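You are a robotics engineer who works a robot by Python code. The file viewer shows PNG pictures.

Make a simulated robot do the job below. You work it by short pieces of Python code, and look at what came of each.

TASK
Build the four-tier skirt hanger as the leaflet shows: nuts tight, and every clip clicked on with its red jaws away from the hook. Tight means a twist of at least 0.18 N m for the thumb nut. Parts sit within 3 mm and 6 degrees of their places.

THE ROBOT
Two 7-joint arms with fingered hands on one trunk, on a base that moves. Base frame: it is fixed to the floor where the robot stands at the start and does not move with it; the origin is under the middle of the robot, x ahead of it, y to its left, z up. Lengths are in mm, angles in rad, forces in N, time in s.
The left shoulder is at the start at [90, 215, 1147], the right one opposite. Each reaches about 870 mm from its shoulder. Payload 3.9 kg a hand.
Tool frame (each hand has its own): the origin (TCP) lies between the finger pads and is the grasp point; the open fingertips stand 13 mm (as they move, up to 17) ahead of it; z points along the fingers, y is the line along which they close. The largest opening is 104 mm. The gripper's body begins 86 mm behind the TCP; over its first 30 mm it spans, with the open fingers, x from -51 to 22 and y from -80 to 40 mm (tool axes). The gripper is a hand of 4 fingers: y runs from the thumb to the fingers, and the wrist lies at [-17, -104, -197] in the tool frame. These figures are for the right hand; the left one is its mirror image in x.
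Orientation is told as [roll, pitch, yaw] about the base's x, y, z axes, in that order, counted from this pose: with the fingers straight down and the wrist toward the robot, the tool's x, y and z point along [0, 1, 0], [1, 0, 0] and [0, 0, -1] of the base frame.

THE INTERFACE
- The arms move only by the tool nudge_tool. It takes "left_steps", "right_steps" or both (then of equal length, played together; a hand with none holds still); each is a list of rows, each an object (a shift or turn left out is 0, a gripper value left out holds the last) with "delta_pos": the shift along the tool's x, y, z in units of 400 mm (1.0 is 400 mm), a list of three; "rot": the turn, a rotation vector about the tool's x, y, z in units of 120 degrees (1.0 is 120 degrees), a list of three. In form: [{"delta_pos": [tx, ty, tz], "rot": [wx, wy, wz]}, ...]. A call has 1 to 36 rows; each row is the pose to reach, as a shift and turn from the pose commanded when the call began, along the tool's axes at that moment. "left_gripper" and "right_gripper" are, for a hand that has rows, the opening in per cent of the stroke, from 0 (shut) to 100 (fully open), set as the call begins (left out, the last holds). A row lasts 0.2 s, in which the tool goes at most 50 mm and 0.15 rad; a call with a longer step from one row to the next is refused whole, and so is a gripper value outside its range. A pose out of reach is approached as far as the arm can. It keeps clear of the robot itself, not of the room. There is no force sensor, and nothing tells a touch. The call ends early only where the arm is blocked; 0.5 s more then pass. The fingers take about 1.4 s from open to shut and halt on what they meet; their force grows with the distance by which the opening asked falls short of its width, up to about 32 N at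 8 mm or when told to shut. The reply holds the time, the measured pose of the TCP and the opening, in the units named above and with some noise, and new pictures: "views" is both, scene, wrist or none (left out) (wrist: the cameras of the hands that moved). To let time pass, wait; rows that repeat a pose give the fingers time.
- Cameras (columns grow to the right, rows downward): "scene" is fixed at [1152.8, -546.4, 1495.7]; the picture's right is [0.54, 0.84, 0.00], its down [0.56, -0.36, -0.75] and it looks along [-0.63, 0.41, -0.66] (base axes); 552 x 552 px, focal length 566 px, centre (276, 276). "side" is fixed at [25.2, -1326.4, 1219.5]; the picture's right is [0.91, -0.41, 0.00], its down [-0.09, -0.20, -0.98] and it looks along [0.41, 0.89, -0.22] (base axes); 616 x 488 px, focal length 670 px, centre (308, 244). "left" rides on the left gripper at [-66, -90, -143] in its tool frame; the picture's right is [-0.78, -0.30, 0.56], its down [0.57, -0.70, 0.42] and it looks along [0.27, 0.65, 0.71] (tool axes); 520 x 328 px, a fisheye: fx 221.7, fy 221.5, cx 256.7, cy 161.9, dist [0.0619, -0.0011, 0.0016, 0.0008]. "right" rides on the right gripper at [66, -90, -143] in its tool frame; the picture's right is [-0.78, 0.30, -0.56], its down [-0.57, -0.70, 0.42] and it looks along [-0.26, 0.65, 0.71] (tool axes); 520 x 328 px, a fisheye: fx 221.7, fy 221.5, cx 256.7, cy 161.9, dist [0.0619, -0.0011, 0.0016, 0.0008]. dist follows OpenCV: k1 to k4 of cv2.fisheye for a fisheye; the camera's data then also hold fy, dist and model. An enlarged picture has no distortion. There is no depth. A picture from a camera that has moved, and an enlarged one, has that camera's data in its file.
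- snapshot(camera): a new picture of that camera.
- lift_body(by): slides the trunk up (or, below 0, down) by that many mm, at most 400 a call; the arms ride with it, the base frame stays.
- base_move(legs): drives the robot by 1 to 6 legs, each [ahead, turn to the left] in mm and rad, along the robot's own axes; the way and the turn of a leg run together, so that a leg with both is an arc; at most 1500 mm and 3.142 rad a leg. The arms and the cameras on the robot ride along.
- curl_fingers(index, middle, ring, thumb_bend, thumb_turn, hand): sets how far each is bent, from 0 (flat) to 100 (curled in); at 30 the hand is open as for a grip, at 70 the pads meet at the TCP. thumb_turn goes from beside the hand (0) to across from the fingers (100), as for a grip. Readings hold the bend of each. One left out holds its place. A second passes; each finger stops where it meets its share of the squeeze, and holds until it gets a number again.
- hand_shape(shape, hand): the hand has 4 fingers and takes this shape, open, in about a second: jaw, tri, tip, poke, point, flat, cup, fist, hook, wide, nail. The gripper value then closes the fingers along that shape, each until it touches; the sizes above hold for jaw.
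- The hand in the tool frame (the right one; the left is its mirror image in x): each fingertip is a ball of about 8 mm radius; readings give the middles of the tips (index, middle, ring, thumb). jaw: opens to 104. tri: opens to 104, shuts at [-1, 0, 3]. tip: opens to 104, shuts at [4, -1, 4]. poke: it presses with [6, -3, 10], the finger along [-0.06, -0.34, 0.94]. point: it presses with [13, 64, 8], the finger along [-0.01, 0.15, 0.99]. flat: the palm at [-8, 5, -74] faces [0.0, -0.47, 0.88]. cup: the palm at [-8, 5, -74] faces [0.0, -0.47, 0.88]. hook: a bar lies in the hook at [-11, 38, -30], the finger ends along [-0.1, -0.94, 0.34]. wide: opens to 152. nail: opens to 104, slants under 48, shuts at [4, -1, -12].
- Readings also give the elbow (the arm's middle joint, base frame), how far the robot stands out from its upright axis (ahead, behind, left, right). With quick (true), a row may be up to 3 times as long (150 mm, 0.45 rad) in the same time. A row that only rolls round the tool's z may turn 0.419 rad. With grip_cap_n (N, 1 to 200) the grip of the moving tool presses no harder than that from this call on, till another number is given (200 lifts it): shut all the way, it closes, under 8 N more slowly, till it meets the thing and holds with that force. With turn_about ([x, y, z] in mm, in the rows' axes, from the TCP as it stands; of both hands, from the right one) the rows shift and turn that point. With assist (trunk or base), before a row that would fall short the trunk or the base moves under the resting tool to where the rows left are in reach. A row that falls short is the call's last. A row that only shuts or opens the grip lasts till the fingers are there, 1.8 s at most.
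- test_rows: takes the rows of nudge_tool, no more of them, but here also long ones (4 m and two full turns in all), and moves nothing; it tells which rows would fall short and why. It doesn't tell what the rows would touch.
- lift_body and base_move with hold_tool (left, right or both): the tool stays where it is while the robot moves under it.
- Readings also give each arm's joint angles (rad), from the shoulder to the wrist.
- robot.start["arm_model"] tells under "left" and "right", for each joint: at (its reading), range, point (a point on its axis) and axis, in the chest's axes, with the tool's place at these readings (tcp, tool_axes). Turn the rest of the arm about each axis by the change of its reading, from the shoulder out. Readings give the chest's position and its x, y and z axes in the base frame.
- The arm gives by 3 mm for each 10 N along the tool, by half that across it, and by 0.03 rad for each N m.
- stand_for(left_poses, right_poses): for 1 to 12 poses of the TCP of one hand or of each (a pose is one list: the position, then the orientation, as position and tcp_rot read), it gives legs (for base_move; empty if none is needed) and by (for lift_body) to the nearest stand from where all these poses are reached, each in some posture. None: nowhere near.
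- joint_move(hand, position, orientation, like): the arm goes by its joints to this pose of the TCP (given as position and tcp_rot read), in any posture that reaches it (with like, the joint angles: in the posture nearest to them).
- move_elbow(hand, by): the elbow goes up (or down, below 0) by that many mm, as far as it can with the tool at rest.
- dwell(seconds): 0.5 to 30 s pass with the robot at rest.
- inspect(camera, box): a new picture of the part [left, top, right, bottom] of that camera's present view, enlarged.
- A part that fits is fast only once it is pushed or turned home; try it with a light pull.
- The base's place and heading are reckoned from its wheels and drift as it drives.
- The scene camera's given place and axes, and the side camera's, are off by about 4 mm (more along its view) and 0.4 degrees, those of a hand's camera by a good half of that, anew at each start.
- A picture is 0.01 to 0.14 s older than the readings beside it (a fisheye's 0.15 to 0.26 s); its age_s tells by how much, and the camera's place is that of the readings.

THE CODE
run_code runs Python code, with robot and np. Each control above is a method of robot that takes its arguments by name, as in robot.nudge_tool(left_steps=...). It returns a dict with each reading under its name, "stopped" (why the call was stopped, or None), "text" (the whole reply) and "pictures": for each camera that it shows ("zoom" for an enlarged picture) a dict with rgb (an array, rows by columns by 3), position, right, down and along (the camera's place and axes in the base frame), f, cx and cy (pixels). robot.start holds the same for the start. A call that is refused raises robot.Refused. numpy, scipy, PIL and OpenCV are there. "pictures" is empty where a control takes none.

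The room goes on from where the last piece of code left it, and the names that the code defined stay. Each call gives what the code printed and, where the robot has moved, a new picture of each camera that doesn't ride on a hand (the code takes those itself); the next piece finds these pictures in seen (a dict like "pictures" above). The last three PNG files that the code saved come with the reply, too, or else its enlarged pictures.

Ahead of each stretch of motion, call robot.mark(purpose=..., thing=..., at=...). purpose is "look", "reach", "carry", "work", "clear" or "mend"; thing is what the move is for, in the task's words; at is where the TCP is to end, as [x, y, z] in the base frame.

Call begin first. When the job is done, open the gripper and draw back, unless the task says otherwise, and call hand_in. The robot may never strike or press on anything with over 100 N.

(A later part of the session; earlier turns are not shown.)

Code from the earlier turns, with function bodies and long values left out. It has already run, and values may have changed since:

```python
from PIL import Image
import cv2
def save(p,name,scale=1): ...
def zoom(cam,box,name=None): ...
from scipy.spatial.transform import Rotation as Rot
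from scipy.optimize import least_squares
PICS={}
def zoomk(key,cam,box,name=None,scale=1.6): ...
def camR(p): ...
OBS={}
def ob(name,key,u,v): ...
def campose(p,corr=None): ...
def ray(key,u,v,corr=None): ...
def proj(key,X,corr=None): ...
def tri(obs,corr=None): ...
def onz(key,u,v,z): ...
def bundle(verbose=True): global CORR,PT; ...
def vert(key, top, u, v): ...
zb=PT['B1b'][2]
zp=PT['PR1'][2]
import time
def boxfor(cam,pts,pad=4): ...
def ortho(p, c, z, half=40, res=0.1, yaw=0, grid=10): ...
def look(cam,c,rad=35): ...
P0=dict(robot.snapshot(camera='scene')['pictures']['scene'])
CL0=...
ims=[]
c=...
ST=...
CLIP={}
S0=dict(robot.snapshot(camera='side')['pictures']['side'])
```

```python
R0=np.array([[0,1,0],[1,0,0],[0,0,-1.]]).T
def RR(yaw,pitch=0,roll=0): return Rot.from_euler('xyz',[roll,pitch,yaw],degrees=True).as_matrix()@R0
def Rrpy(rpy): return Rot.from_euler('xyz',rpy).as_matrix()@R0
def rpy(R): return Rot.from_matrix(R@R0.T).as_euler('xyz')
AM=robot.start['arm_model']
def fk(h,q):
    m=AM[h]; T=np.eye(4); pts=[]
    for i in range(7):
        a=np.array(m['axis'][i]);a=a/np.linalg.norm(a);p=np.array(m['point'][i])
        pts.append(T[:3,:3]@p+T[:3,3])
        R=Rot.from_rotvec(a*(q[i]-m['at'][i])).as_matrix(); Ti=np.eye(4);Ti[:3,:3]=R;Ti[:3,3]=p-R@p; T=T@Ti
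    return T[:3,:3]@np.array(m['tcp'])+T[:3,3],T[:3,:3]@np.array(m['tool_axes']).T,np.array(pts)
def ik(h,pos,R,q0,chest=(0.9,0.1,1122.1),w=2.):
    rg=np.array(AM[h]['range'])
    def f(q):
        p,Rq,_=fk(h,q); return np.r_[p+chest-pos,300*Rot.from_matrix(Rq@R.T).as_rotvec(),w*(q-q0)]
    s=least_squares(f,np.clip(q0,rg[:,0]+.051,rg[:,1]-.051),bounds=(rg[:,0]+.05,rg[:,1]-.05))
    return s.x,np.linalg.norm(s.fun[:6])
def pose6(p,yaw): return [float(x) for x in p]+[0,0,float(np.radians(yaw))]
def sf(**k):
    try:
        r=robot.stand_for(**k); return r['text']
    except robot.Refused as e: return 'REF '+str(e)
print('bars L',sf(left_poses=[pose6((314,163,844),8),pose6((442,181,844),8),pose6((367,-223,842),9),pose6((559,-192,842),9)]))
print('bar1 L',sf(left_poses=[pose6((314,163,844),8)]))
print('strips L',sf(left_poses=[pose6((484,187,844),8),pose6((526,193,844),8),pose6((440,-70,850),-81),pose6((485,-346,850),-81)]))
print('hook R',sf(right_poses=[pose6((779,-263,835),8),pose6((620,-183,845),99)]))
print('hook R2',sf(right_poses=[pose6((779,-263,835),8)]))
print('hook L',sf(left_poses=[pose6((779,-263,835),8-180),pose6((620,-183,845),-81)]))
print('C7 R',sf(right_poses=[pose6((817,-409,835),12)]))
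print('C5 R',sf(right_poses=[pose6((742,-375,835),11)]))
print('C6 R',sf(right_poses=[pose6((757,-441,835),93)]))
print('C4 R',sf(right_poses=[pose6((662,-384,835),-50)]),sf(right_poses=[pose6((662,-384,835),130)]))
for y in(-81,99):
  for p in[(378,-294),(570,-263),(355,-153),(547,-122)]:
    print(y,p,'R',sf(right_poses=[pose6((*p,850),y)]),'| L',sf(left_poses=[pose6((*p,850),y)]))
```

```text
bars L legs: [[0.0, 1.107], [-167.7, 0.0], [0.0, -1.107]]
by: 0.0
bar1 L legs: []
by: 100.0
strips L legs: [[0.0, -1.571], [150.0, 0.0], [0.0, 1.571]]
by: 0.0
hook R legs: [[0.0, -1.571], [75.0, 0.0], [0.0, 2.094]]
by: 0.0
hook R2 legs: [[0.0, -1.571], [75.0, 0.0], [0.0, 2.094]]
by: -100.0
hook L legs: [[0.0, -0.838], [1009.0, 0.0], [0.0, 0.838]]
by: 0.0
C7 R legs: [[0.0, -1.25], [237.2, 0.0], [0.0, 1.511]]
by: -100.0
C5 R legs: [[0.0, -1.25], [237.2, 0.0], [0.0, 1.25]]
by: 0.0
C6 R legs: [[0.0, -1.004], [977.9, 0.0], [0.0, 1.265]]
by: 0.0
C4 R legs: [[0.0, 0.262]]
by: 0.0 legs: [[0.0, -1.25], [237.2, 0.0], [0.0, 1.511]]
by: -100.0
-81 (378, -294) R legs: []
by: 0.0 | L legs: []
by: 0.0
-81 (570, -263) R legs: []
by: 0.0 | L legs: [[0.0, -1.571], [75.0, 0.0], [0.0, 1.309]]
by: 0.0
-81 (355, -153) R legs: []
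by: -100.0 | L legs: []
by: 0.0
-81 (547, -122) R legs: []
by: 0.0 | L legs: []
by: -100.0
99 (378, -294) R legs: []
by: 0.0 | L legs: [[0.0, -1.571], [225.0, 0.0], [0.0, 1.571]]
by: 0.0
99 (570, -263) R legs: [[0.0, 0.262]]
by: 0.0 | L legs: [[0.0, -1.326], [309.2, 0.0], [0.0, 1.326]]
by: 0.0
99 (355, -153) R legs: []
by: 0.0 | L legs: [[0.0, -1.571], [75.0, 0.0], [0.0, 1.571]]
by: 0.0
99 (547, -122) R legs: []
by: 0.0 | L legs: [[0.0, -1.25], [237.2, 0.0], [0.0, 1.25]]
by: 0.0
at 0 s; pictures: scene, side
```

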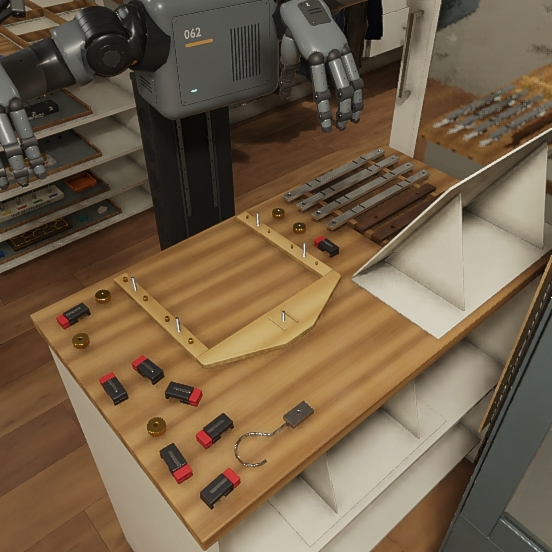

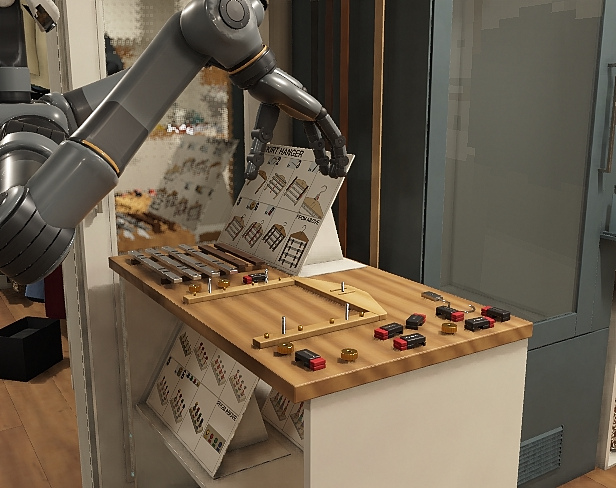

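```python
CMD={h:(np.array(robot.start[h+'_position'],float),RR(0)) for h in('left','right')}
def rows_for(h,poses,base=None):
    p0,Rc=CMD[h] if base is None else base
    out=[]
    for p,R in poses:
        out.append({'delta_pos':[float(x) for x in Rc.T@(np.array(p)-p0)/400],'rot':[float(x) for x in Rot.from_matrix(Rc.T@R).as_rotvec()/np.radians(120)]})
    return out
def tr(h,poses):
    try: return robot.test_rows(**{h+'_steps':rows_for(h,poses)})['text']
    except robot.Refused as e: return 'REF '+str(e)
W=lambda x,y,z,yaw,pitch=0,roll=0:(np.array([x,y,z],float),RR(yaw,pitch,roll))
print(tr('left',[W(314,163,900,8),W(314,163,844,8),W(314,163,890,8),W(367,-223,890,9),W(367,-223,842,9)]))
print(tr('left',[W(442,181,900,8),W(442,181,844,8),W(442,181,890,8),W(559,-192,890,9),W(559,-192,842,9)]))
print(tr('left',[W(484,187,900,8),W(484,187,844,8),W(484,187,900,8),W(485,-346,900,-81),W(485,-346,850,-81)]))
print(tr('left',[W(484,187,900,8),W(526,193,844,8),W(484,187,900,8),W(440,-70,900,-81),W(440,-70,850,-81)]))
q=np.array(AM['left']['at'])
for w in [W(314,163,844,8),W(442,181,844,8),W(367,-223,842,9),W(559,-192,842,9),W(485,-346,850,-81),W(440,-70,850,-81)]:
    for dz in(0,100,200):
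        qq,e=ik('left',*w,q,chest=np.array([.9,.1,1122.1+dz]),w=.3); print(w[0],dz,qq,round(e,1),fk('left',qq)[2][3]+[0,0,1122+dz])
zoomk('t','left',[380,200,520,328],'a.png');zoomk('t','right',[0,190,130,328],'b.png');zoomk('t','side',[0,100,300,488],'c.png')
```

```text
left hand would fall short: row 1, 2, 3, 4 (row 1: joint 4 at its end (1 is at the shoulder); short by 106.0 mm and 0.035 rad; another posture of the arm reaches the last pose; with assist the robot looks for a place from which the rows are in reach)
left fingertips at the last pose, as now bent (base frame): [[428.0, -225.0, 840.0], [425.0, -202.0, 839.0], [422.0, -178.0, 843.0], [308.0, -232.0, 842.0]]
every row is in reach
left fingertips at the last pose, as now bent (base frame): [[620.0, -194.0, 840.0], [617.0, -171.0, 839.0], [613.0, -147.0, 843.0], [500.0, -201.0, 842.0]]
left hand would fall short: row 4, 5 (row 4: joint 7 at its end (1 is at the shoulder); short by 91.0 mm and 0.262 rad; another posture of the arm reaches the last pose; with assist the robot looks for a place from which the rows are in reach)
left fingertips at the last pose, as now bent (base frame): [[483.0, -405.0, 848.0], [506.0, -403.0, 847.0], [530.0, -399.0, 851.0], [476.0, -286.0, 850.0]]
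left hand would fall short: row 4, 5 (row 4: joint 7 at its end (1 is at the shoulder); short by 56.0 mm and 0.332 rad; another posture of the arm reaches the last pose; with assist the robot looks for a place from which the rows are in reach)
left fingertips at the last pose, as now bent (base frame): [[438.0, -129.0, 848.0], [461.0, -127.0, 847.0], [485.0, -123.0, 851.0], [431.0, -10.0, 850.0]]
[314. 163. 844.] 0 [ 2.66  0.14 -2.42  2.46 -2.14  0.57 -0.15] 50.1 [ 229.02   78.69 1369.79]
[314. 163. 844.] 100 [ 2.09  0.21 -2.48  2.46 -2.57  1.13  0.01] 0.0 [ 348.65  136.98 1353.59]
[314. 163. 844.] 200 [ 1.56  0.49 -2.42  2.22 -2.81  1.3  -0.37] 0.0 [ 377.67  258.79 1326.48]
[442. 181. 844.] 0 [ 1.26  1.49 -1.42  2.35 -2.3   1.16 -1.63] 0.0 [ 218.65  476.11 1176.59]
[442. 181. 844.] 100 [ 1.09  1.31 -1.53  2.22 -2.6   1.11 -1.48] 0.0 [ 247.74  462.6  1222.28]
[442. 181. 844.] 200 [ 1.12  1.07 -1.8   1.99 -2.81  1.02 -1.24] 0.0 [ 291.02  422.67 1285.83]
[ 367. -223.  842.] 0 [ 1.61 -0.03 -1.41  1.46 -2.21  1.68 -1.18] 0.0 [ 354.17   96.55 1122.34]
[ 367. -223.  842.] 100 [ 1.43 -0.13 -1.55  1.32 -2.37  1.56 -1.15] 0.0 [ 338.75   88.03 1162.76]
[ 367. -223.  842.] 200 [ 1.22 -0.25 -1.68  1.07 -2.53  1.41 -1.16] 0.0 [ 305.55   75.61 1204.49]
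[ 559. -192.  842.] 0 [ 1.55  0.09 -1.37  1.05 -2.24  1.38 -1.63] 0.0 [ 366.98  131.53 1116.37]
[ 559. -192.  842.] 100 [ 1.4  -0.04 -1.45  0.87 -2.36  1.24 -1.6 ] 0.0 [ 349.92  111.7  1163.31]
[ 559. -192.  842.] 200 [ 1.23 -0.28 -1.47  0.44 -2.49  1.   -1.66] 0.0 [ 302.75   65.61 1211.44]
[ 485. -346.  850.] 0 [ 1.71  0.02 -1.63  1.06 -1.57  0.55 -2.95] 73.5 [ 357.58  102.41 1147.92]
[ 485. -346.  850.] 100 [ 1.61 -0.1  -1.81  0.93 -1.57  0.38 -2.95] 76.5 [ 345.3    82.37 1205.13]
[ 485. -346.  850.] 200 [ 1.46 -0.24 -2.    0.73 -1.58  0.24 -2.95] 88.9 [ 321.64   64.5  1253.27]
[440. -70. 850.] 0 [ 1.89  0.77 -2.    1.91 -1.57  0.26 -2.95] 46.5 [ 350.28  295.33 1247.8 ]
[440. -70. 850.] 100 [ 1.83  0.54 -2.21  1.72 -1.57  0.01 -2.95] 31.9 [ 371.63  241.57 1312.53]
[440. -70. 850.] 200 [ 1.7   0.27 -2.27  1.45 -2.5  -0.1  -1.95] 0.0 [ 378.57  180.91 1352.85]
at 0 s; pictures: scene, side, a.png, b.png, c.png
```

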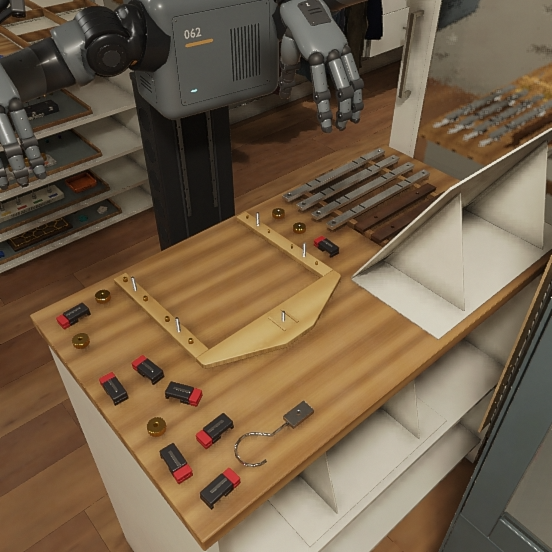

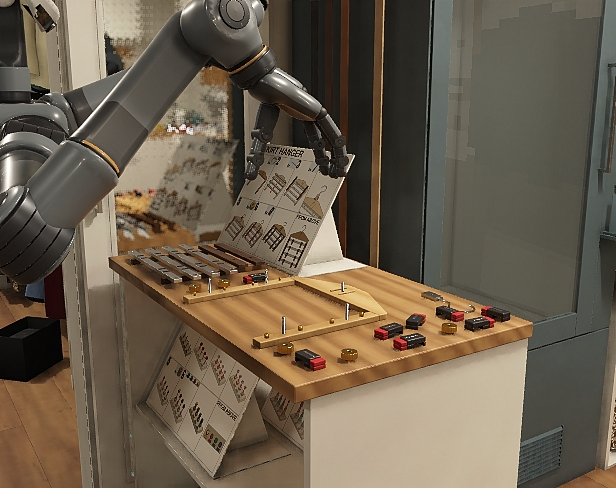

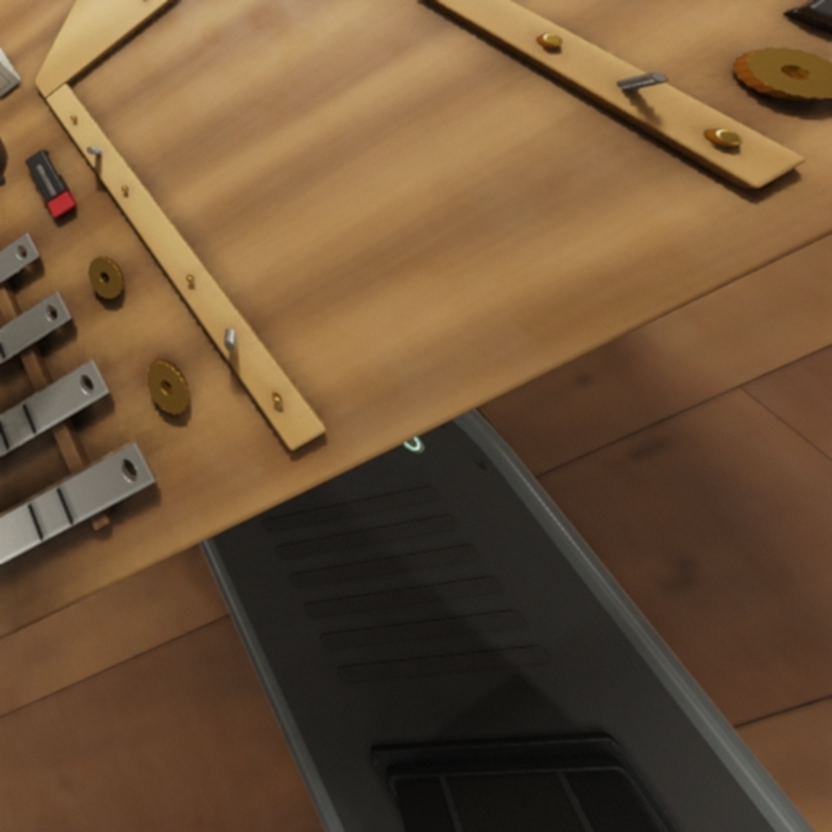

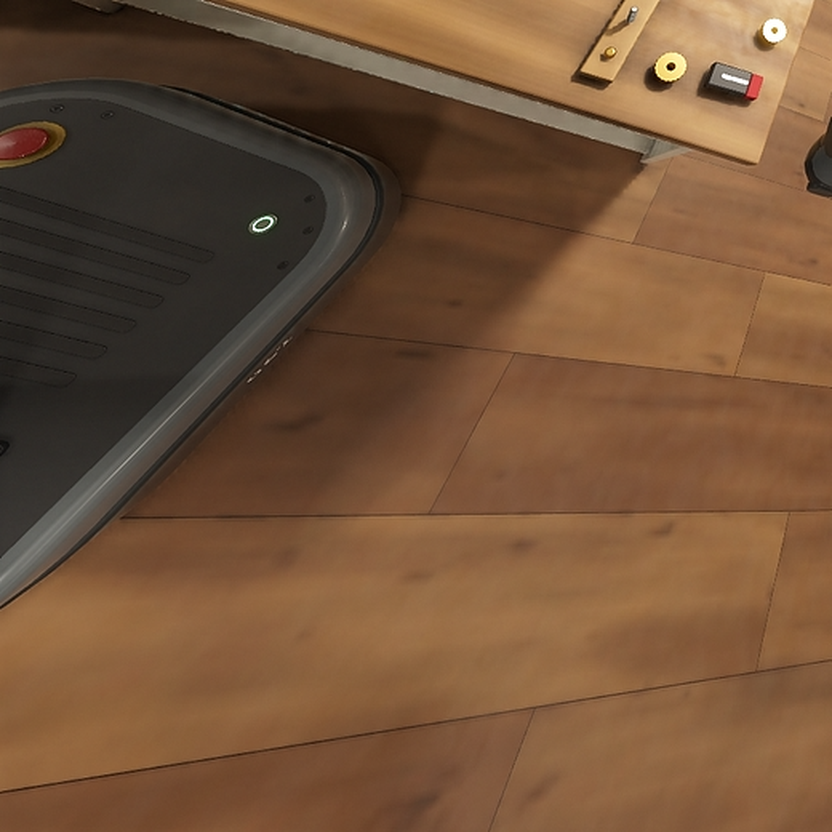

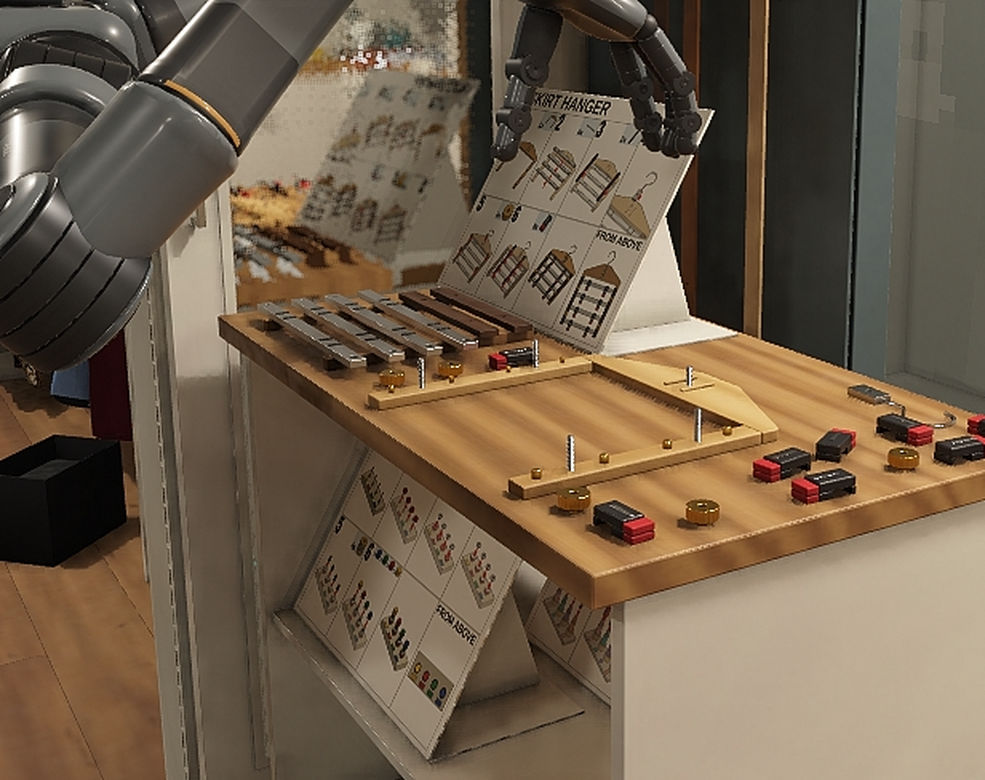

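```python
zoomk('base','right',[0,190,130,328])
for z in(0,60,150,220): print(z,[onz('base',u,v,z)[:2] for u,v in[(400,195),(360,150),(170,85),(300,335),(120,518)]])
print('cabinet foot',onz('base',645,165,0),onz('base',165,0,0),onz('base',400,85,60))
zoomk('w1','scene',[340,0,552,200],'a.png');zoomk('w2','side',[0,0,260,300],'b.png');zoomk('w3','side',[0,260,330,488],'c.png')
```

```text
0 [array([ 196.41, -167.66]), array([233.08, -63.75]), array([221.27, 207.34]), array([   8.14, -205.88]), array([-174.52, -196.72])]
60 [array([ 201.3 , -178.68]), array([236.22, -79.73]), array([224.98, 178.42]), array([  22.02, -215.06]), array([-151.92, -206.34])]
150 [array([ 208.63, -195.19]), array([ 240.93, -103.69]), array([230.53, 135.04]), array([  42.84, -228.84]), array([-118.02, -220.78])]
220 [array([ 214.34, -208.04]), array([ 244.59, -122.32]), array([234.85, 101.3 ]), array([  59.03, -239.56]), array([ -91.65, -232.01])]
cabinet foot [ 391.92 -513.38    0.  ] [318.33 326.33   0.  ] [340.45 -42.49  60.  ]
at 0 s; pictures: a.png, b.png, c.png
```

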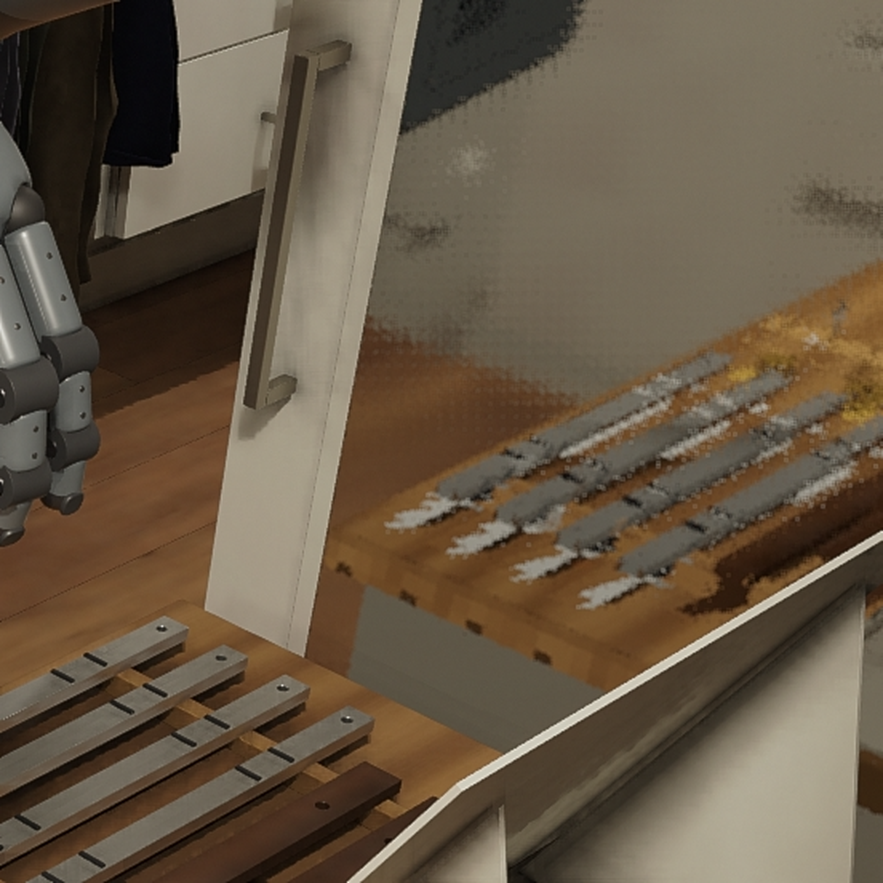

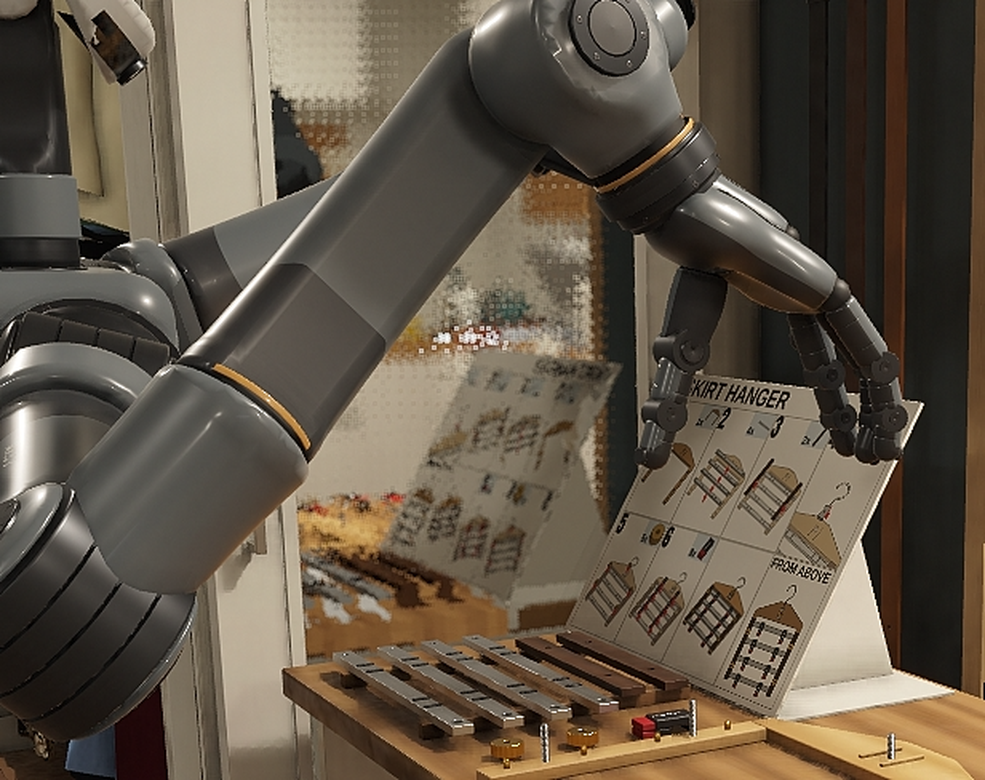

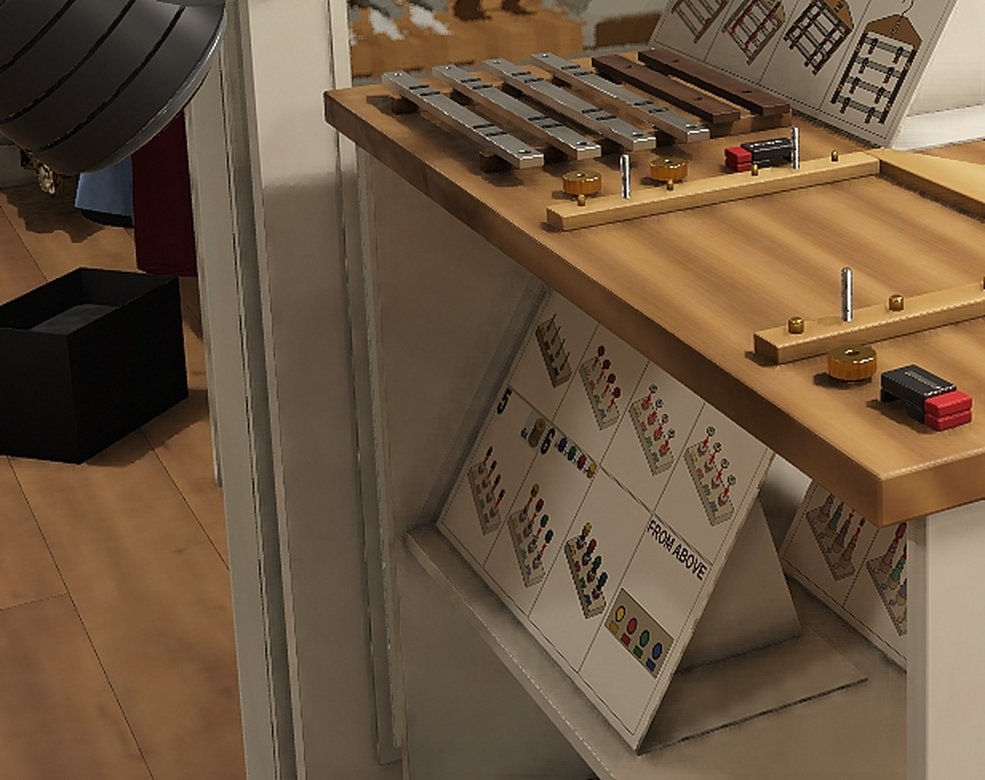

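```python
print('handle bottom',tri([('w1',257,408),('w2',261,555)]))
def vline(k1,a1,k2,a2):
    o1,d1=ray(k1,*a1);o2,d2=ray(k2,*a2)
    t=np.linalg.solve(np.array([d1[:2],-d2[:2]]).T,(o2-o1)[:2]); return (o1+t[0]*d1)[:2]
print('door left edge',vline('w1',(207,600),'w2',(221,640)))
print('mirror left edge',vline('w1',(307,650),'w2',(305,640)))
o,d=ray('w1',306,55); t=(tri([('w1',257,408),('w2',261,555)])[0][0]-o[0])/d[0]; print('handle top',o+t*d)
print('mirror of corner',tri([('w1',328,535),('w2',308,600)]))
```

```text
handle bottom (array([237.51, 410.53, 924.01]), array([0.16, 0.16]))
door left edge [197.05 434.83]
mirror left edge [278.29 442.62]
handle top [ 237.51  406.6  1115.22]
mirror of corner (array([285.04, 433.77, 865.8 ]), array([6.16, 6.16]))
at 0 s; pictures: none, as the robot has not moved
```

```python
KIN={}
for h in AM:
    m=AM[h]; ax=np.array(m['axis']);ax/=np.linalg.norm(ax,axis=1)[:,None]
    K=np.array([[[0,-a[2],a[1]],[a[2],0,-a[0]],[-a[1],a[0],0]] for a in ax])
    u,s,vt=np.linalg.svd(np.array(m['tool_axes']).T)
    KIN[h]=dict(ax=ax,pt=np.array(m['point']),at=np.array(m['at']),K=K,K2=K@K,tcp=np.array(m['tcp']),R=u@vt,rg=np.array(m['range']))
def fk2(h,q):
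    k=KIN[h]; d=q-k['at']; Rs=np.eye(3)+np.sin(d)[:,None,None]*k['K']+(1-np.cos(d))[:,None,None]*k['K2']
    R=np.eye(3);t=np.zeros(3);A=np.zeros((7,3));P=np.zeros((7,3))
    for i in range(7):
        A[i]=R@k['ax'][i];P[i]=R@k['pt'][i]+t
        R=R@Rs[i]; t=P[i]-R@k['pt'][i]
    return R@k['tcp']+t,R@k['R'],A,P
def ik2(h,pos,R,q,n=12):
    rg=KIN[h]['rg'];mid=rg.mean(1);hw=(rg[:,1]-rg[:,0])/2;q=q.copy()
    for it in range(n):
        p,Rq,A,P=fk2(h,q); E=R@Rq.T
        e=np.r_[(pos-p)/300,.5*np.array([E[2,1]-E[1,2],E[0,2]-E[2,0],E[1,0]-E[0,1]])]
        J=np.vstack([np.cross(A,p-P).T/300,A.T]); Ji=J.T@np.linalg.inv(J@J.T+1e-3*np.eye(6))
        g=-((q-mid)/hw)**5/hw*.25*(it<n-3)
        dq=Ji@e+(np.eye(7)-Ji@J)@g; dq*=min(1,.3/max(1e-9,abs(dq).max()))
        q=np.clip(q+dq,rg[:,0]+.05,rg[:,1]-.05)
    return q,np.linalg.norm(e)*300,P
def tochest(st,p,R):
    x,y,hd,dz=st; Rz=Rot.from_euler('z',hd,degrees=True).as_matrix()
    return Rz.T@(np.array(p,float)-[x,y,1122.1+dz]),Rz.T@R
def follow(h,st,way,q=None):
    # way: list of (x,y,z,yaw); returns min margins
    if q is None: q=np.array([-0.288,1.26,1.019,2.225,1.524,-1.721,0.337])*(np.array([1,1,-1,1,-1,-1,-1]) if h=='left' else 1)
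    rg=KIN[h]['rg'];out=[];prev=None
    Rz=Rot.from_euler('z',st[2],degrees=True).as_matrix()
    for w in way:
        w=np.array(w,float)
        seq=[w] if prev is None else [prev+(w-prev)*s for s in np.linspace(0,1,5)[1:]]
        for x in seq: q,e,P=ik2(h,*tochest(st,x[:3],RR(*x[3:])),q,n=40 if prev is None else 10)
        prev=w; mg=np.minimum(q-rg[:,0],rg[:,1]-q)
        out.append((round(e),int(mg.argmin()+1),round(mg.min(),2),np.round(Rz@P[3]+[st[0],st[1],1122+st[3]]),q))
    return out
WL=[(314,163,844,8),(367,-223,842,9),(442,181,844,8),(559,-192,842,9),(484,187,844,8),(485,-346,850,-81),(526,193,844,8),(440,-70,850,-81)]
for st in [(0,0,0,150),(0,-200,8,100),(60,-200,8,100),(60,-200,8,180),(60,-280,8,100),(60,-280,20,100)]:
    print(st)
    for w,o in zip(WL,follow('left',st,WL)): print('  ',w,*o)
```

```text
(0, 0, 0, 150)
   (314, 163, 844, 8) 45 5 0.05 [ 291.  426. 1253.] [ 1.21  1.1  -1.97  2.43 -2.81  1.37 -1.  ]
   (367, -223, 842, 9) 0 2 0.2 [ 326.   71. 1204.] [ 1.43 -0.2  -1.69  1.2  -2.33  1.44 -1.1 ]
   (442, 181, 844, 8) 0 5 0.18 [ 332.  375. 1327.] [ 1.59  0.97 -2.19  2.09 -2.68  0.97 -0.97]
   (559, -192, 842, 9) 0 2 0.24 [ 334.   81. 1210.] [ 1.44 -0.16 -1.72  0.67 -2.15  1.06 -1.55]
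   (484, 187, 844, 8) 0 5 0.25 [ 322.  392. 1314.] [ 1.51  1.03 -2.07  1.96 -2.61  0.89 -1.16]
   (485, -346, 850, -81) 297 7 0.05 [ 290.   49. 1161.] [ 1.23 -0.35 -1.47  0.08 -0.98  0.66 -2.95]
   (526, 193, 844, 8) 0 5 0.33 [ 305.  414. 1281.] [ 1.32  1.09 -1.82  1.82 -2.54  0.86 -1.43]
   (440, -70, 850, -81) 0 3 0.17 [ 368.  159. 1358.] [ 1.91  0.25 -2.39  1.52 -2.09 -0.22 -2.2 ]
(0, -200, 8, 100)
   (314, 163, 844, 8) 0 4 0.15 [  25.  313. 1293.] [ 0.11  1.88 -0.75  2.36 -2.67  0.59 -1.72]
   (367, -223, 842, 9) 0 5 0.12 [ 296.  117. 1092.] [ 1.02  0.43 -1.4   2.   -2.74  1.68 -1.42]
   (442, 181, 844, 8) 0 5 0.51 [ 112.  313. 1266.] [ 1.11  1.6  -1.62  1.96 -2.35  0.54 -1.99]
   (559, -192, 842, 9) 0 5 0.47 [ 334.   99. 1178.] [ 1.34  0.45 -1.51  1.43 -2.39  1.17 -1.62]
   (484, 187, 844, 8) 0 5 0.63 [ 146.  305. 1265.] [ 1.24  1.49 -1.74  1.8  -2.23  0.5  -2.06]
   (485, -346, 850, -81) 235 7 0.05 [ 329.   49. 1132.] [ 1.22  0.23 -1.43  1.06 -1.4   0.72 -2.95]
   (526, 193, 844, 8) 0 5 0.78 [ 171.  296. 1254.] [ 1.24  1.39 -1.72  1.63 -2.08  0.47 -2.22]
   (440, -70, 850, -81) 294 7 0.05 [ 189.  249. 1093.] [ 0.67  0.91 -0.95  1.54 -1.41  0.98 -2.95]
(60, -200, 8, 100)
   (314, 163, 844, 8) 68 4 0.05 [  78.  299. 1333.] [ 0.13  2.04 -0.92  2.46 -2.81  0.59 -1.37]
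   (367, -223, 842, 9) 0 5 0.15 [ 366.  101. 1101.] [ 1.08  0.38 -1.53  2.11 -2.72  1.78 -1.23]
   (442, 181, 844, 8) 0 5 0.31 [ 140.  314. 1292.] [ 1.26  1.74 -1.86  2.16 -2.55  0.53 -1.8 ]
   (559, -192, 842, 9) 0 5 0.44 [ 393.  112. 1189.] [ 1.36  0.5  -1.57  1.66 -2.42  1.25 -1.45]
   (484, 187, 844, 8) 0 5 0.45 [ 166.  312. 1282.] [ 1.25  1.64 -1.81  2.01 -2.42  0.51 -1.91]
   (485, -346, 850, -81) 169 7 0.05 [ 398.   66. 1167.] [ 1.33  0.32 -1.6   1.35 -1.47  0.57 -2.95]
   (526, 193, 844, 8) 0 5 0.6 [ 187.  310. 1265.] [ 1.17  1.55 -1.68  1.86 -2.26  0.5  -2.07]
   (440, -70, 850, -81) 287 7 0.05 [ 222.  279. 1123.] [ 0.65  1.09 -1.06  1.79 -1.4   0.84 -2.95]
(60, -200, 8, 180)
   (314, 163, 844, 8) 22 5 0.05 [ -12.  299. 1271.] [-0.7   1.42 -0.14  2.24 -2.81  0.56 -2.05]
   (367, -223, 842, 9) 12 5 0.05 [ 352.   91. 1153.] [ 1.01  0.33 -1.67  1.93 -2.81  1.63 -1.17]
   (442, 181, 844, 8) 23 5 0.05 [ 187.  312. 1325.] [ 1.07  1.52 -1.83  2.02 -2.81  0.55 -1.49]
   (559, -192, 842, 9) 0 5 0.28 [ 382.   96. 1214.] [ 1.21  0.4  -1.61  1.49 -2.58  1.17 -1.44]
   (484, 187, 844, 8) 0 5 0.15 [ 204.  307. 1314.] [ 1.07  1.44 -1.76  1.87 -2.72  0.5  -1.63]
   (485, -346, 850, -81) 0 3 0.12 [ 367. -123. 1347.] [ 1.97 -0.25 -2.45  1.17 -2.05 -0.31 -1.93]
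   (526, 193, 844, 8) 0 5 0.39 [ 205.  306. 1285.] [ 0.9   1.38 -1.51  1.7  -2.47  0.47 -1.96]
   (440, -70, 850, -81) 0 3 0.15 [ 384.  138. 1370.] [ 1.73  0.66 -2.42  1.76 -2.43 -0.25 -2.41]
(60, -280, 8, 100)
   (314, 163, 844, 8) 1 5 0.05 [  29.  208. 1333.] [ 1.06  2.15 -1.91  2.31 -2.81  0.25 -1.78]
   (367, -223, 842, 9) 0 4 0.22 [ 372.   76. 1172.] [ 1.27  0.63 -1.7   2.29 -2.64  1.61 -1.07]
   (442, 181, 844, 8) 0 3 0.54 [ 117.  233. 1300.] [ 1.34  1.82 -2.02  1.93 -2.23  0.26 -2.2 ]
   (559, -192, 842, 9) 0 5 0.4 [ 363.  101. 1196.] [ 1.3   0.75 -1.56  1.81 -2.46  1.18 -1.51]
   (484, 187, 844, 8) 0 7 0.6 [ 142.  235. 1285.] [ 1.19  1.72 -1.84  1.8  -2.01  0.27 -2.4 ]
   (485, -346, 850, -81) 199 7 0.05 [ 378.   60. 1165.] [ 1.25  0.57 -1.57  1.53 -1.46  0.59 -2.95]
   (526, 193, 844, 8) 0 7 0.45 [ 177.  231. 1279.] [ 1.29  1.6  -1.93  1.64 -1.81  0.25 -2.55]
   (440, -70, 850, -81) 302 7 0.05 [ 153.  189. 1062.] [ 0.26  0.97 -0.53  1.66 -1.49  1.18 -2.95]
(60, -280, 20, 100)
   (314, 163, 844, 8) 0 4 0.34 [ -20.  228. 1290.] [ 0.23  1.87 -0.87  2.17 -2.34  0.32 -2.24]
   (367, -223, 842, 9) 8 5 0.05 [ 254.  121. 1081.] [ 0.94  0.54 -1.44  2.22 -2.81  1.64 -1.54]
   (442, 181, 844, 8) 0 7 0.57 [  83.  245. 1263.] [ 1.18  1.53 -1.71  1.81 -2.05  0.36 -2.43]
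   (559, -192, 842, 9) 0 5 0.4 [ 316.   95. 1171.] [ 1.3   0.49 -1.5   1.62 -2.46  1.15 -1.69]
   (484, 187, 844, 8) 0 7 0.49 [ 123.  241. 1263.] [ 1.31  1.41 -1.84  1.66 -1.9   0.33 -2.51]
   (485, -346, 850, -81) 239 7 0.05 [ 323.   46. 1128.] [ 1.19  0.28 -1.46  1.29 -1.45  0.75 -2.95]
   (526, 193, 844, 8) 0 7 0.32 [ 150.  235. 1247.] [ 1.28  1.3  -1.79  1.5  -1.73  0.34 -2.68]
   (440, -70, 850, -81) 302 7 0.05 [ 150.  181. 1064.] [ 0.59  0.81 -0.82  1.49 -1.46  1.18 -2.95]
at 0 s; pictures: none, as the robot has not moved
```

```python
QN={'right':np.array([1.0,.8,1.4,1.8,2.3,-1.2,1.4]),'left':np.array([1.0,.8,-1.4,1.8,-2.3,1.2,-1.4])}
def yawrange(h,st,p,y0=None,pitch=0):
    y0=st[2] if y0 is None else y0
    q0,e,P=ik2(h,*tochest(st,p,RR(y0,pitch)),QN[h],n=40)
    if e>2: return None
    out=[]
    for s in(-1,1):
        q=q0;y=y0
        while abs(y-y0)<230:
            q,e,P=ik2(h,*tochest(st,p,RR(y+s*10,pitch)),q,n=12)
            if e>2:break
            y+=s*10
        out.append(y)
    return tuple(out)
LOC={'B1':(314,163,844),'T2':(526,193,844),'sL':(440,-70,850),'sR':(485,-346,850),'SL1':(376,-80,865),'SL2':(504,-60,865),'SR1':(421,-357,865),'SR2':(549,-336,865),'SH':(620,-183,850),'hook':(779,-263,840),'C7':(817,-409,835),'C6':(757,-441,835),'C5':(742,-375,835),'C4':(662,-384,835),'C3':(600,-463,835),'C1':(421,-465,835),'k1R':(378,-294,850),'k4R':(570,-263,850),'k1L':(355,-153,850),'k4L':(547,-122,850)}
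STS=[(0,0,0,100),(50,-150,8,100),(60,-250,8,100),(60,-250,8,0),(60,-250,8,-100),(80,-350,8,0),(80,-350,8,-100)]
t=time.time()
for h in('left','right'):
    print(h,STS)
    for k,p in LOC.items():
        if h=='left' and k in('hook','C7','C6','C5','C4','C3'):continue
        print('%5s'%k,' '.join('%13s'%str(yawrange(h,st,p)) for st in STS))
print(time.time()-t)
```

```text
left [(0, 0, 0, 100), (50, -150, 8, 100), (60, -250, 8, 100), (60, -250, 8, 0), (60, -250, 8, -100), (80, -350, 8, 0), (80, -350, 8, -100)]
   B1          None          None          None        (8, 8)          None          None          None
   T2    (-30, 230)    (-12, 238)      (8, 238)      (8, 238)      (8, 238)          None          None
   sL   (-160, 230)   (-152, 238)    (-52, 238)    (-32, 238)          None          None          None
   sR          None     (-62, 28)   (-152, 238)    (-62, 238)    (-62, 238)    (-62, 238)    (-52, 238)
  SL1   (-170, 230)   (-172, 238)          None          None          None          None          None
  SL2    (-50, 230)    (-52, 238)    (-32, 238)    (-32, 238)    (-32, 238)    (-12, 238)    (-12, 238)
  SR1          None     (-72, 28)   (-162, 238)    (-72, 238)    (-72, 238)    (-62, 238)    (-62, 238)
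  SR2          None     (-52, 28)     (-52, 88)    (-52, 108)     (-52, 98)    (-52, 238)    (-42, 238)
   SH     (-40, 20)     (-42, 78)    (-32, 118)    (-32, 138)    (-32, 118)    (-32, 238)    (-22, 238)
   C1          None          None     (-72, 18)     (-72, 38)     (-72, 68)    (-72, 238)    (-72, 238)
  k1R      (-70, 0)    (-162, 68)   (-172, 238)   (-172, 238)    (-72, 238)      (8, 238)          None
  k4R          None     (-52, 58)    (-52, 118)    (-42, 238)    (-42, 118)    (-42, 238)    (-42, 238)
  k1L   (-170, 230)   (-172, 238)    (-12, 238)          None          None          None          None
  k4L     (-50, 70)    (-42, 238)    (-42, 238)    (-32, 238)    (-32, 238)    (-22, 238)    (-22, 238)
right [(0, 0, 0, 100), (50, -150, 8, 100), (60, -250, 8, 100), (60, -250, 8, 0), (60, -250, 8, -100), (80, -350, 8, 0), (80, -350, 8, -100)]
   B1    (-20, 230)          None          None          None          None          None          None
   T2    (-40, 120)          None          None          None          None          None          None
   sL    (-70, 230)    (-42, 238)    (-32, 238)     (-2, 238)          None      (8, 198)          None
   sR   (-110, 210)    (-82, 238)    (-72, 238)          None          None    (-32, 238)          None
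  SL1    (-70, 230)    (-52, 238)    (-22, 238)     (-2, 238)          None          None          None
  SL2    (-60, 230)    (-42, 238)    (-32, 238)     (-2, 238)          None    (-12, 168)      (8, 168)
  SR1   (-110, 220)          None          None          None          None      (-42, 8)          None
  SR2   (-120, 200)    (-82, 238)    (-62, 238)    (-42, 238)          None    (-22, 238)          None
   SH   (-100, 130)    (-72, 228)    (-62, 178)    (-32, 228)     (-2, 178)    (-22, 158)     (-2, 168)
 hook          None     (-72, 78)     (-62, 78)     (-72, 98)     (-82, 98)     (-52, 88)     (-62, 98)
   C7          None          None          None     (-82, 78)     (-82, 78)     (-72, 88)     (-82, 88)
   C6          None    (-102, 68)    (-102, 88)   (-112, 108)    (-52, 118)    (-82, 128)    (-42, 128)
   C5     (-60, 20)          None   (-102, 108)    (-92, 118)    (-42, 128)    (-62, 128)    (-32, 138)
   C4          None   (-122, 198)    (-92, 208)    (-62, 218)    (-22, 168)    (-52, 228)    (-12, 178)
   C3    (-130, 70)   (-192, 208)    (-92, 228)    (-72, 228)    (-22, 218)    (-52, 238)      (8, 238)
   C1          None          None          None          None          None          None          None
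  k1R   (-100, 230)          None          None          None          None     (-32, 28)          None
  k4R   (-100, 200)    (-72, 238)    (-62, 238)    (-32, 238)          None    (-22, 238)          None
  k1L     (-80, 10)          None    (-42, 238)    (-22, 238)          None          None          None
  k4L    (-80, 220)    (-52, 238)    (-42, 238)    (-12, 238)          None    (-12, 178)      (8, 178)
18.74898052215576
at 0 s; pictures: none, as the robot has not moved
```

```python
def tr1(h,poses):
    t=tr(h,poses); return t.split('\n')[0][:260]
for dz in(0,60,120,180):
    print('dz',dz)
    W2=lambda x,y,z,yaw:W(x,y,z-dz,yaw)
    print(' ',tr1('right',[W2(360,-300,950,4),W2(314,163,900,8),W2(314,163,844,8),W2(314,163,890,8),W2(367,-223,890,9),W2(367,-223,842,9),W2(367,-223,890,9),W2(356,169,890,8),W2(356,169,844,8)]))
    print(' ',tr1('right',[W2(360,-300,950,4),W2(442,181,900,8),W2(442,181,844,8),W2(442,181,890,8),W2(559,-192,890,9),W2(559,-192,842,9)]))
    print(' ',tr1('right',[W2(360,-300,950,4),W2(484,187,900,8),W2(484,187,844,8),W2(440,150,910,8),W2(485,-346,900,99),W2(485,-346,850,99)]))
    print(' ',tr1('right',[W2(360,-300,950,4),W2(484,187,900,8),W2(526,193,844,8),W2(440,150,910,8),W2(440,-70,900,99),W2(440,-70,850,99)]))
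```

```text
dz 0
  right hand would fall short: row 1, 2, 3, 4, 5, 6, 7, 8, 9 (row 1: joint 4 at its end (1 is at the shoulder); short by 137.0 mm and 0.052 rad; another posture of the arm reaches the last pose; with assist the robot looks for a place from which the rows are in 
  right hand would fall short: row 1, 2, 3, 4, 5 (row 1: joint 4 at its end (1 is at the shoulder); short by 137.0 mm and 0.052 rad; another posture of the arm reaches the last pose; with assist the robot looks for a place from which the rows are in reach)
  right hand would fall short: row 1, 2, 3, 4, 5, 6 (row 1: joint 4 at its end (1 is at the shoulder); short by 137.0 mm and 0.052 rad; another posture of the arm reaches the last pose; with assist the robot looks for a place from which the rows are in reach)
  right hand would fall short: row 1, 2, 3, 4, 5, 6 (row 1: joint 4 at its end (1 is at the shoulder); short by 137.0 mm and 0.052 rad; another posture of the arm reaches the last pose; with assist the robot looks for a place from which the rows are in reach)
dz 60
  right hand would fall short: row 1, 2, 3, 4, 5, 6, 7, 8, 9 (row 1: joint 4 at its end (1 is at the shoulder); short by 172.0 mm and 0.035 rad; another posture of the arm reaches the last pose; with assist the robot looks for a place from which the rows are in 
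  right hand would fall short: row 1, 2, 3, 4, 5, 6 (row 1: joint 4 at its end (1 is at the shoulder); short by 172.0 mm and 0.035 rad; another posture of the arm reaches the last pose; with assist the robot looks for a place from which the rows are in reach)
  right hand would fall short: row 1, 2, 3, 4, 5, 6 (row 1: joint 4 at its end (1 is at the shoulder); short by 172.0 mm and 0.035 rad; another posture of the arm reaches the last pose; with assist the robot looks for a place from which the rows are in reach)
  right hand would fall short: row 1, 2, 3, 4, 5, 6 (row 1: joint 4 at its end (1 is at the shoulder); short by 172.0 mm and 0.035 rad; another posture of the arm reaches the last pose; with assist the robot looks for a place from which the rows are in reach)
dz 120
  right hand would fall short: row 1, 2, 3, 4, 5, 6, 7, 8, 9 (row 1: joint 1, 4 at its end (1 is at the shoulder); short by 207.0 mm and 0.035 rad; another posture of the arm reaches the last pose; with assist the robot looks for a place from which the rows are 
  right hand would fall short: row 1, 2, 3, 4, 5, 6 (row 1: joint 1, 4 at its end (1 is at the shoulder); short by 207.0 mm and 0.035 rad; another posture of the arm reaches the last pose; with assist the robot looks for a place from which the rows are in reach)
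  right hand would fall short: row 1, 2, 3, 4, 5, 6 (row 1: joint 1, 4 at its end (1 is at the shoulder); short by 207.0 mm and 0.035 rad; another posture of the arm reaches the last pose; with assist the robot looks for a place from which the rows are in reach)
  right hand would fall short: row 1, 2, 3, 4, 5, 6 (row 1: joint 1, 4 at its end (1 is at the shoulder); short by 207.0 mm and 0.035 rad; another posture of the arm reaches the last pose; with assist the robot looks for a place from which the rows are in reach)
dz 180
  right hand would fall short: row 1, 2, 3, 4, 5, 6, 7, 8, 9 (row 1: joint 4 at its end (1 is at the shoulder); short by 258.0 mm and 0.035 rad; another posture of the arm reaches the last pose; with assist the robot looks for a place from which the rows are in 
  right hand would fall short: row 1, 2, 3, 4, 5, 6 (row 1: joint 4 at its end (1 is at the shoulder); short by 258.0 mm and 0.035 rad; another posture of the arm reaches the last pose; with assist the robot looks for a place from which the rows are in reach)
  right hand would fall short: row 1, 2, 3, 4, 5, 6 (row 1: joint 4 at its end (1 is at the shoulder); short by 258.0 mm and 0.035 rad; another posture of the arm reaches the last pose; with assist the robot looks for a place from which the rows are in reach)
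  right hand would fall short: row 1, 2, 3, 4, 5, 6 (row 1: joint 4 at its end (1 is at the shoulder); short by 258.0 mm and 0.035 rad; another posture of the arm reaches the last pose; with assist the robot looks for a place from which the rows are in reach)
at 0 s; pictures: scene, side
```

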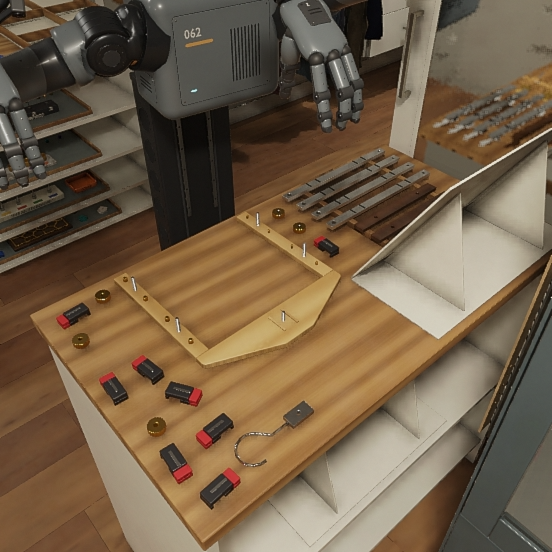

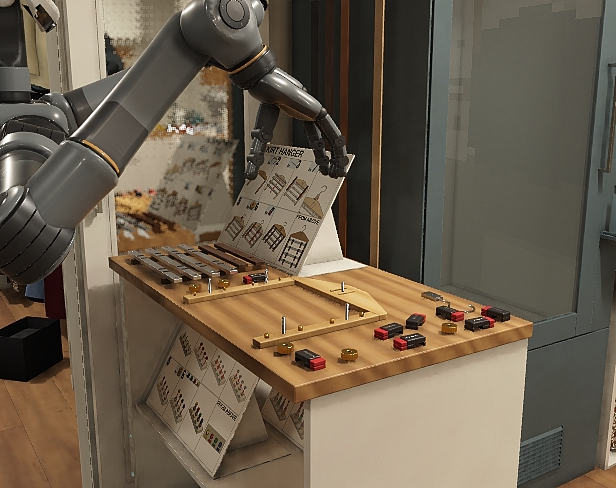

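```python
def tr1(h,poses):
    t=tr(h,poses); return t.split('\n')[0].split('; with assist')[0].replace('(1 is at the shoulder)','').replace(' hand would fall short','')[:200]
for dz in(100,150,200,250):
    print('dz',dz)
    W2=lambda x,y,z,yaw:W(x,y,z-dz,yaw)
    a=W2(480,-250,980,4)
    print(' ',tr1('right',[a,W2(330,120,900,8),W2(314,163,844,8),W2(314,163,880,8),W2(367,-223,880,9),W2(367,-223,842,9),W2(367,-223,880,9),W2(356,169,880,8),W2(356,169,844,8)]))
    print(' ',tr1('right',[a,W2(442,181,900,8),W2(442,181,844,8),W2(442,181,890,8),W2(559,-192,890,9),W2(559,-192,842,9)]))
    print(' ',tr1('right',[a,W2(484,187,900,8),W2(484,187,844,8),W2(440,150,910,8),W2(485,-346,900,99),W2(485,-346,850,99)]))
    print(' ',tr1('right',[a,W2(484,187,900,8),W2(526,193,844,8),W2(440,150,910,8),W2(440,-70,900,99),W2(440,-70,850,99)]))
```

```text
dz 100
  right: row 4, 5, 7, 8, 9 (row 4: the arm would meet the robot's body; short by 4.0 mm and 0.0 rad; another posture of the arm reaches the last pose
  every row is in reach
  every row is in reach
  every row is in reach
dz 150
  every row is in reach
  every row is in reach
  every row is in reach
  every row is in reach
dz 200
  every row is in reach
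  every row is in reach
  every row is in reach
  every row is in reach
dz 250
  every row is in reach
  every row is in reach
  every row is in reach
  every row is in reach
at 0 s; pictures: scene, side
```

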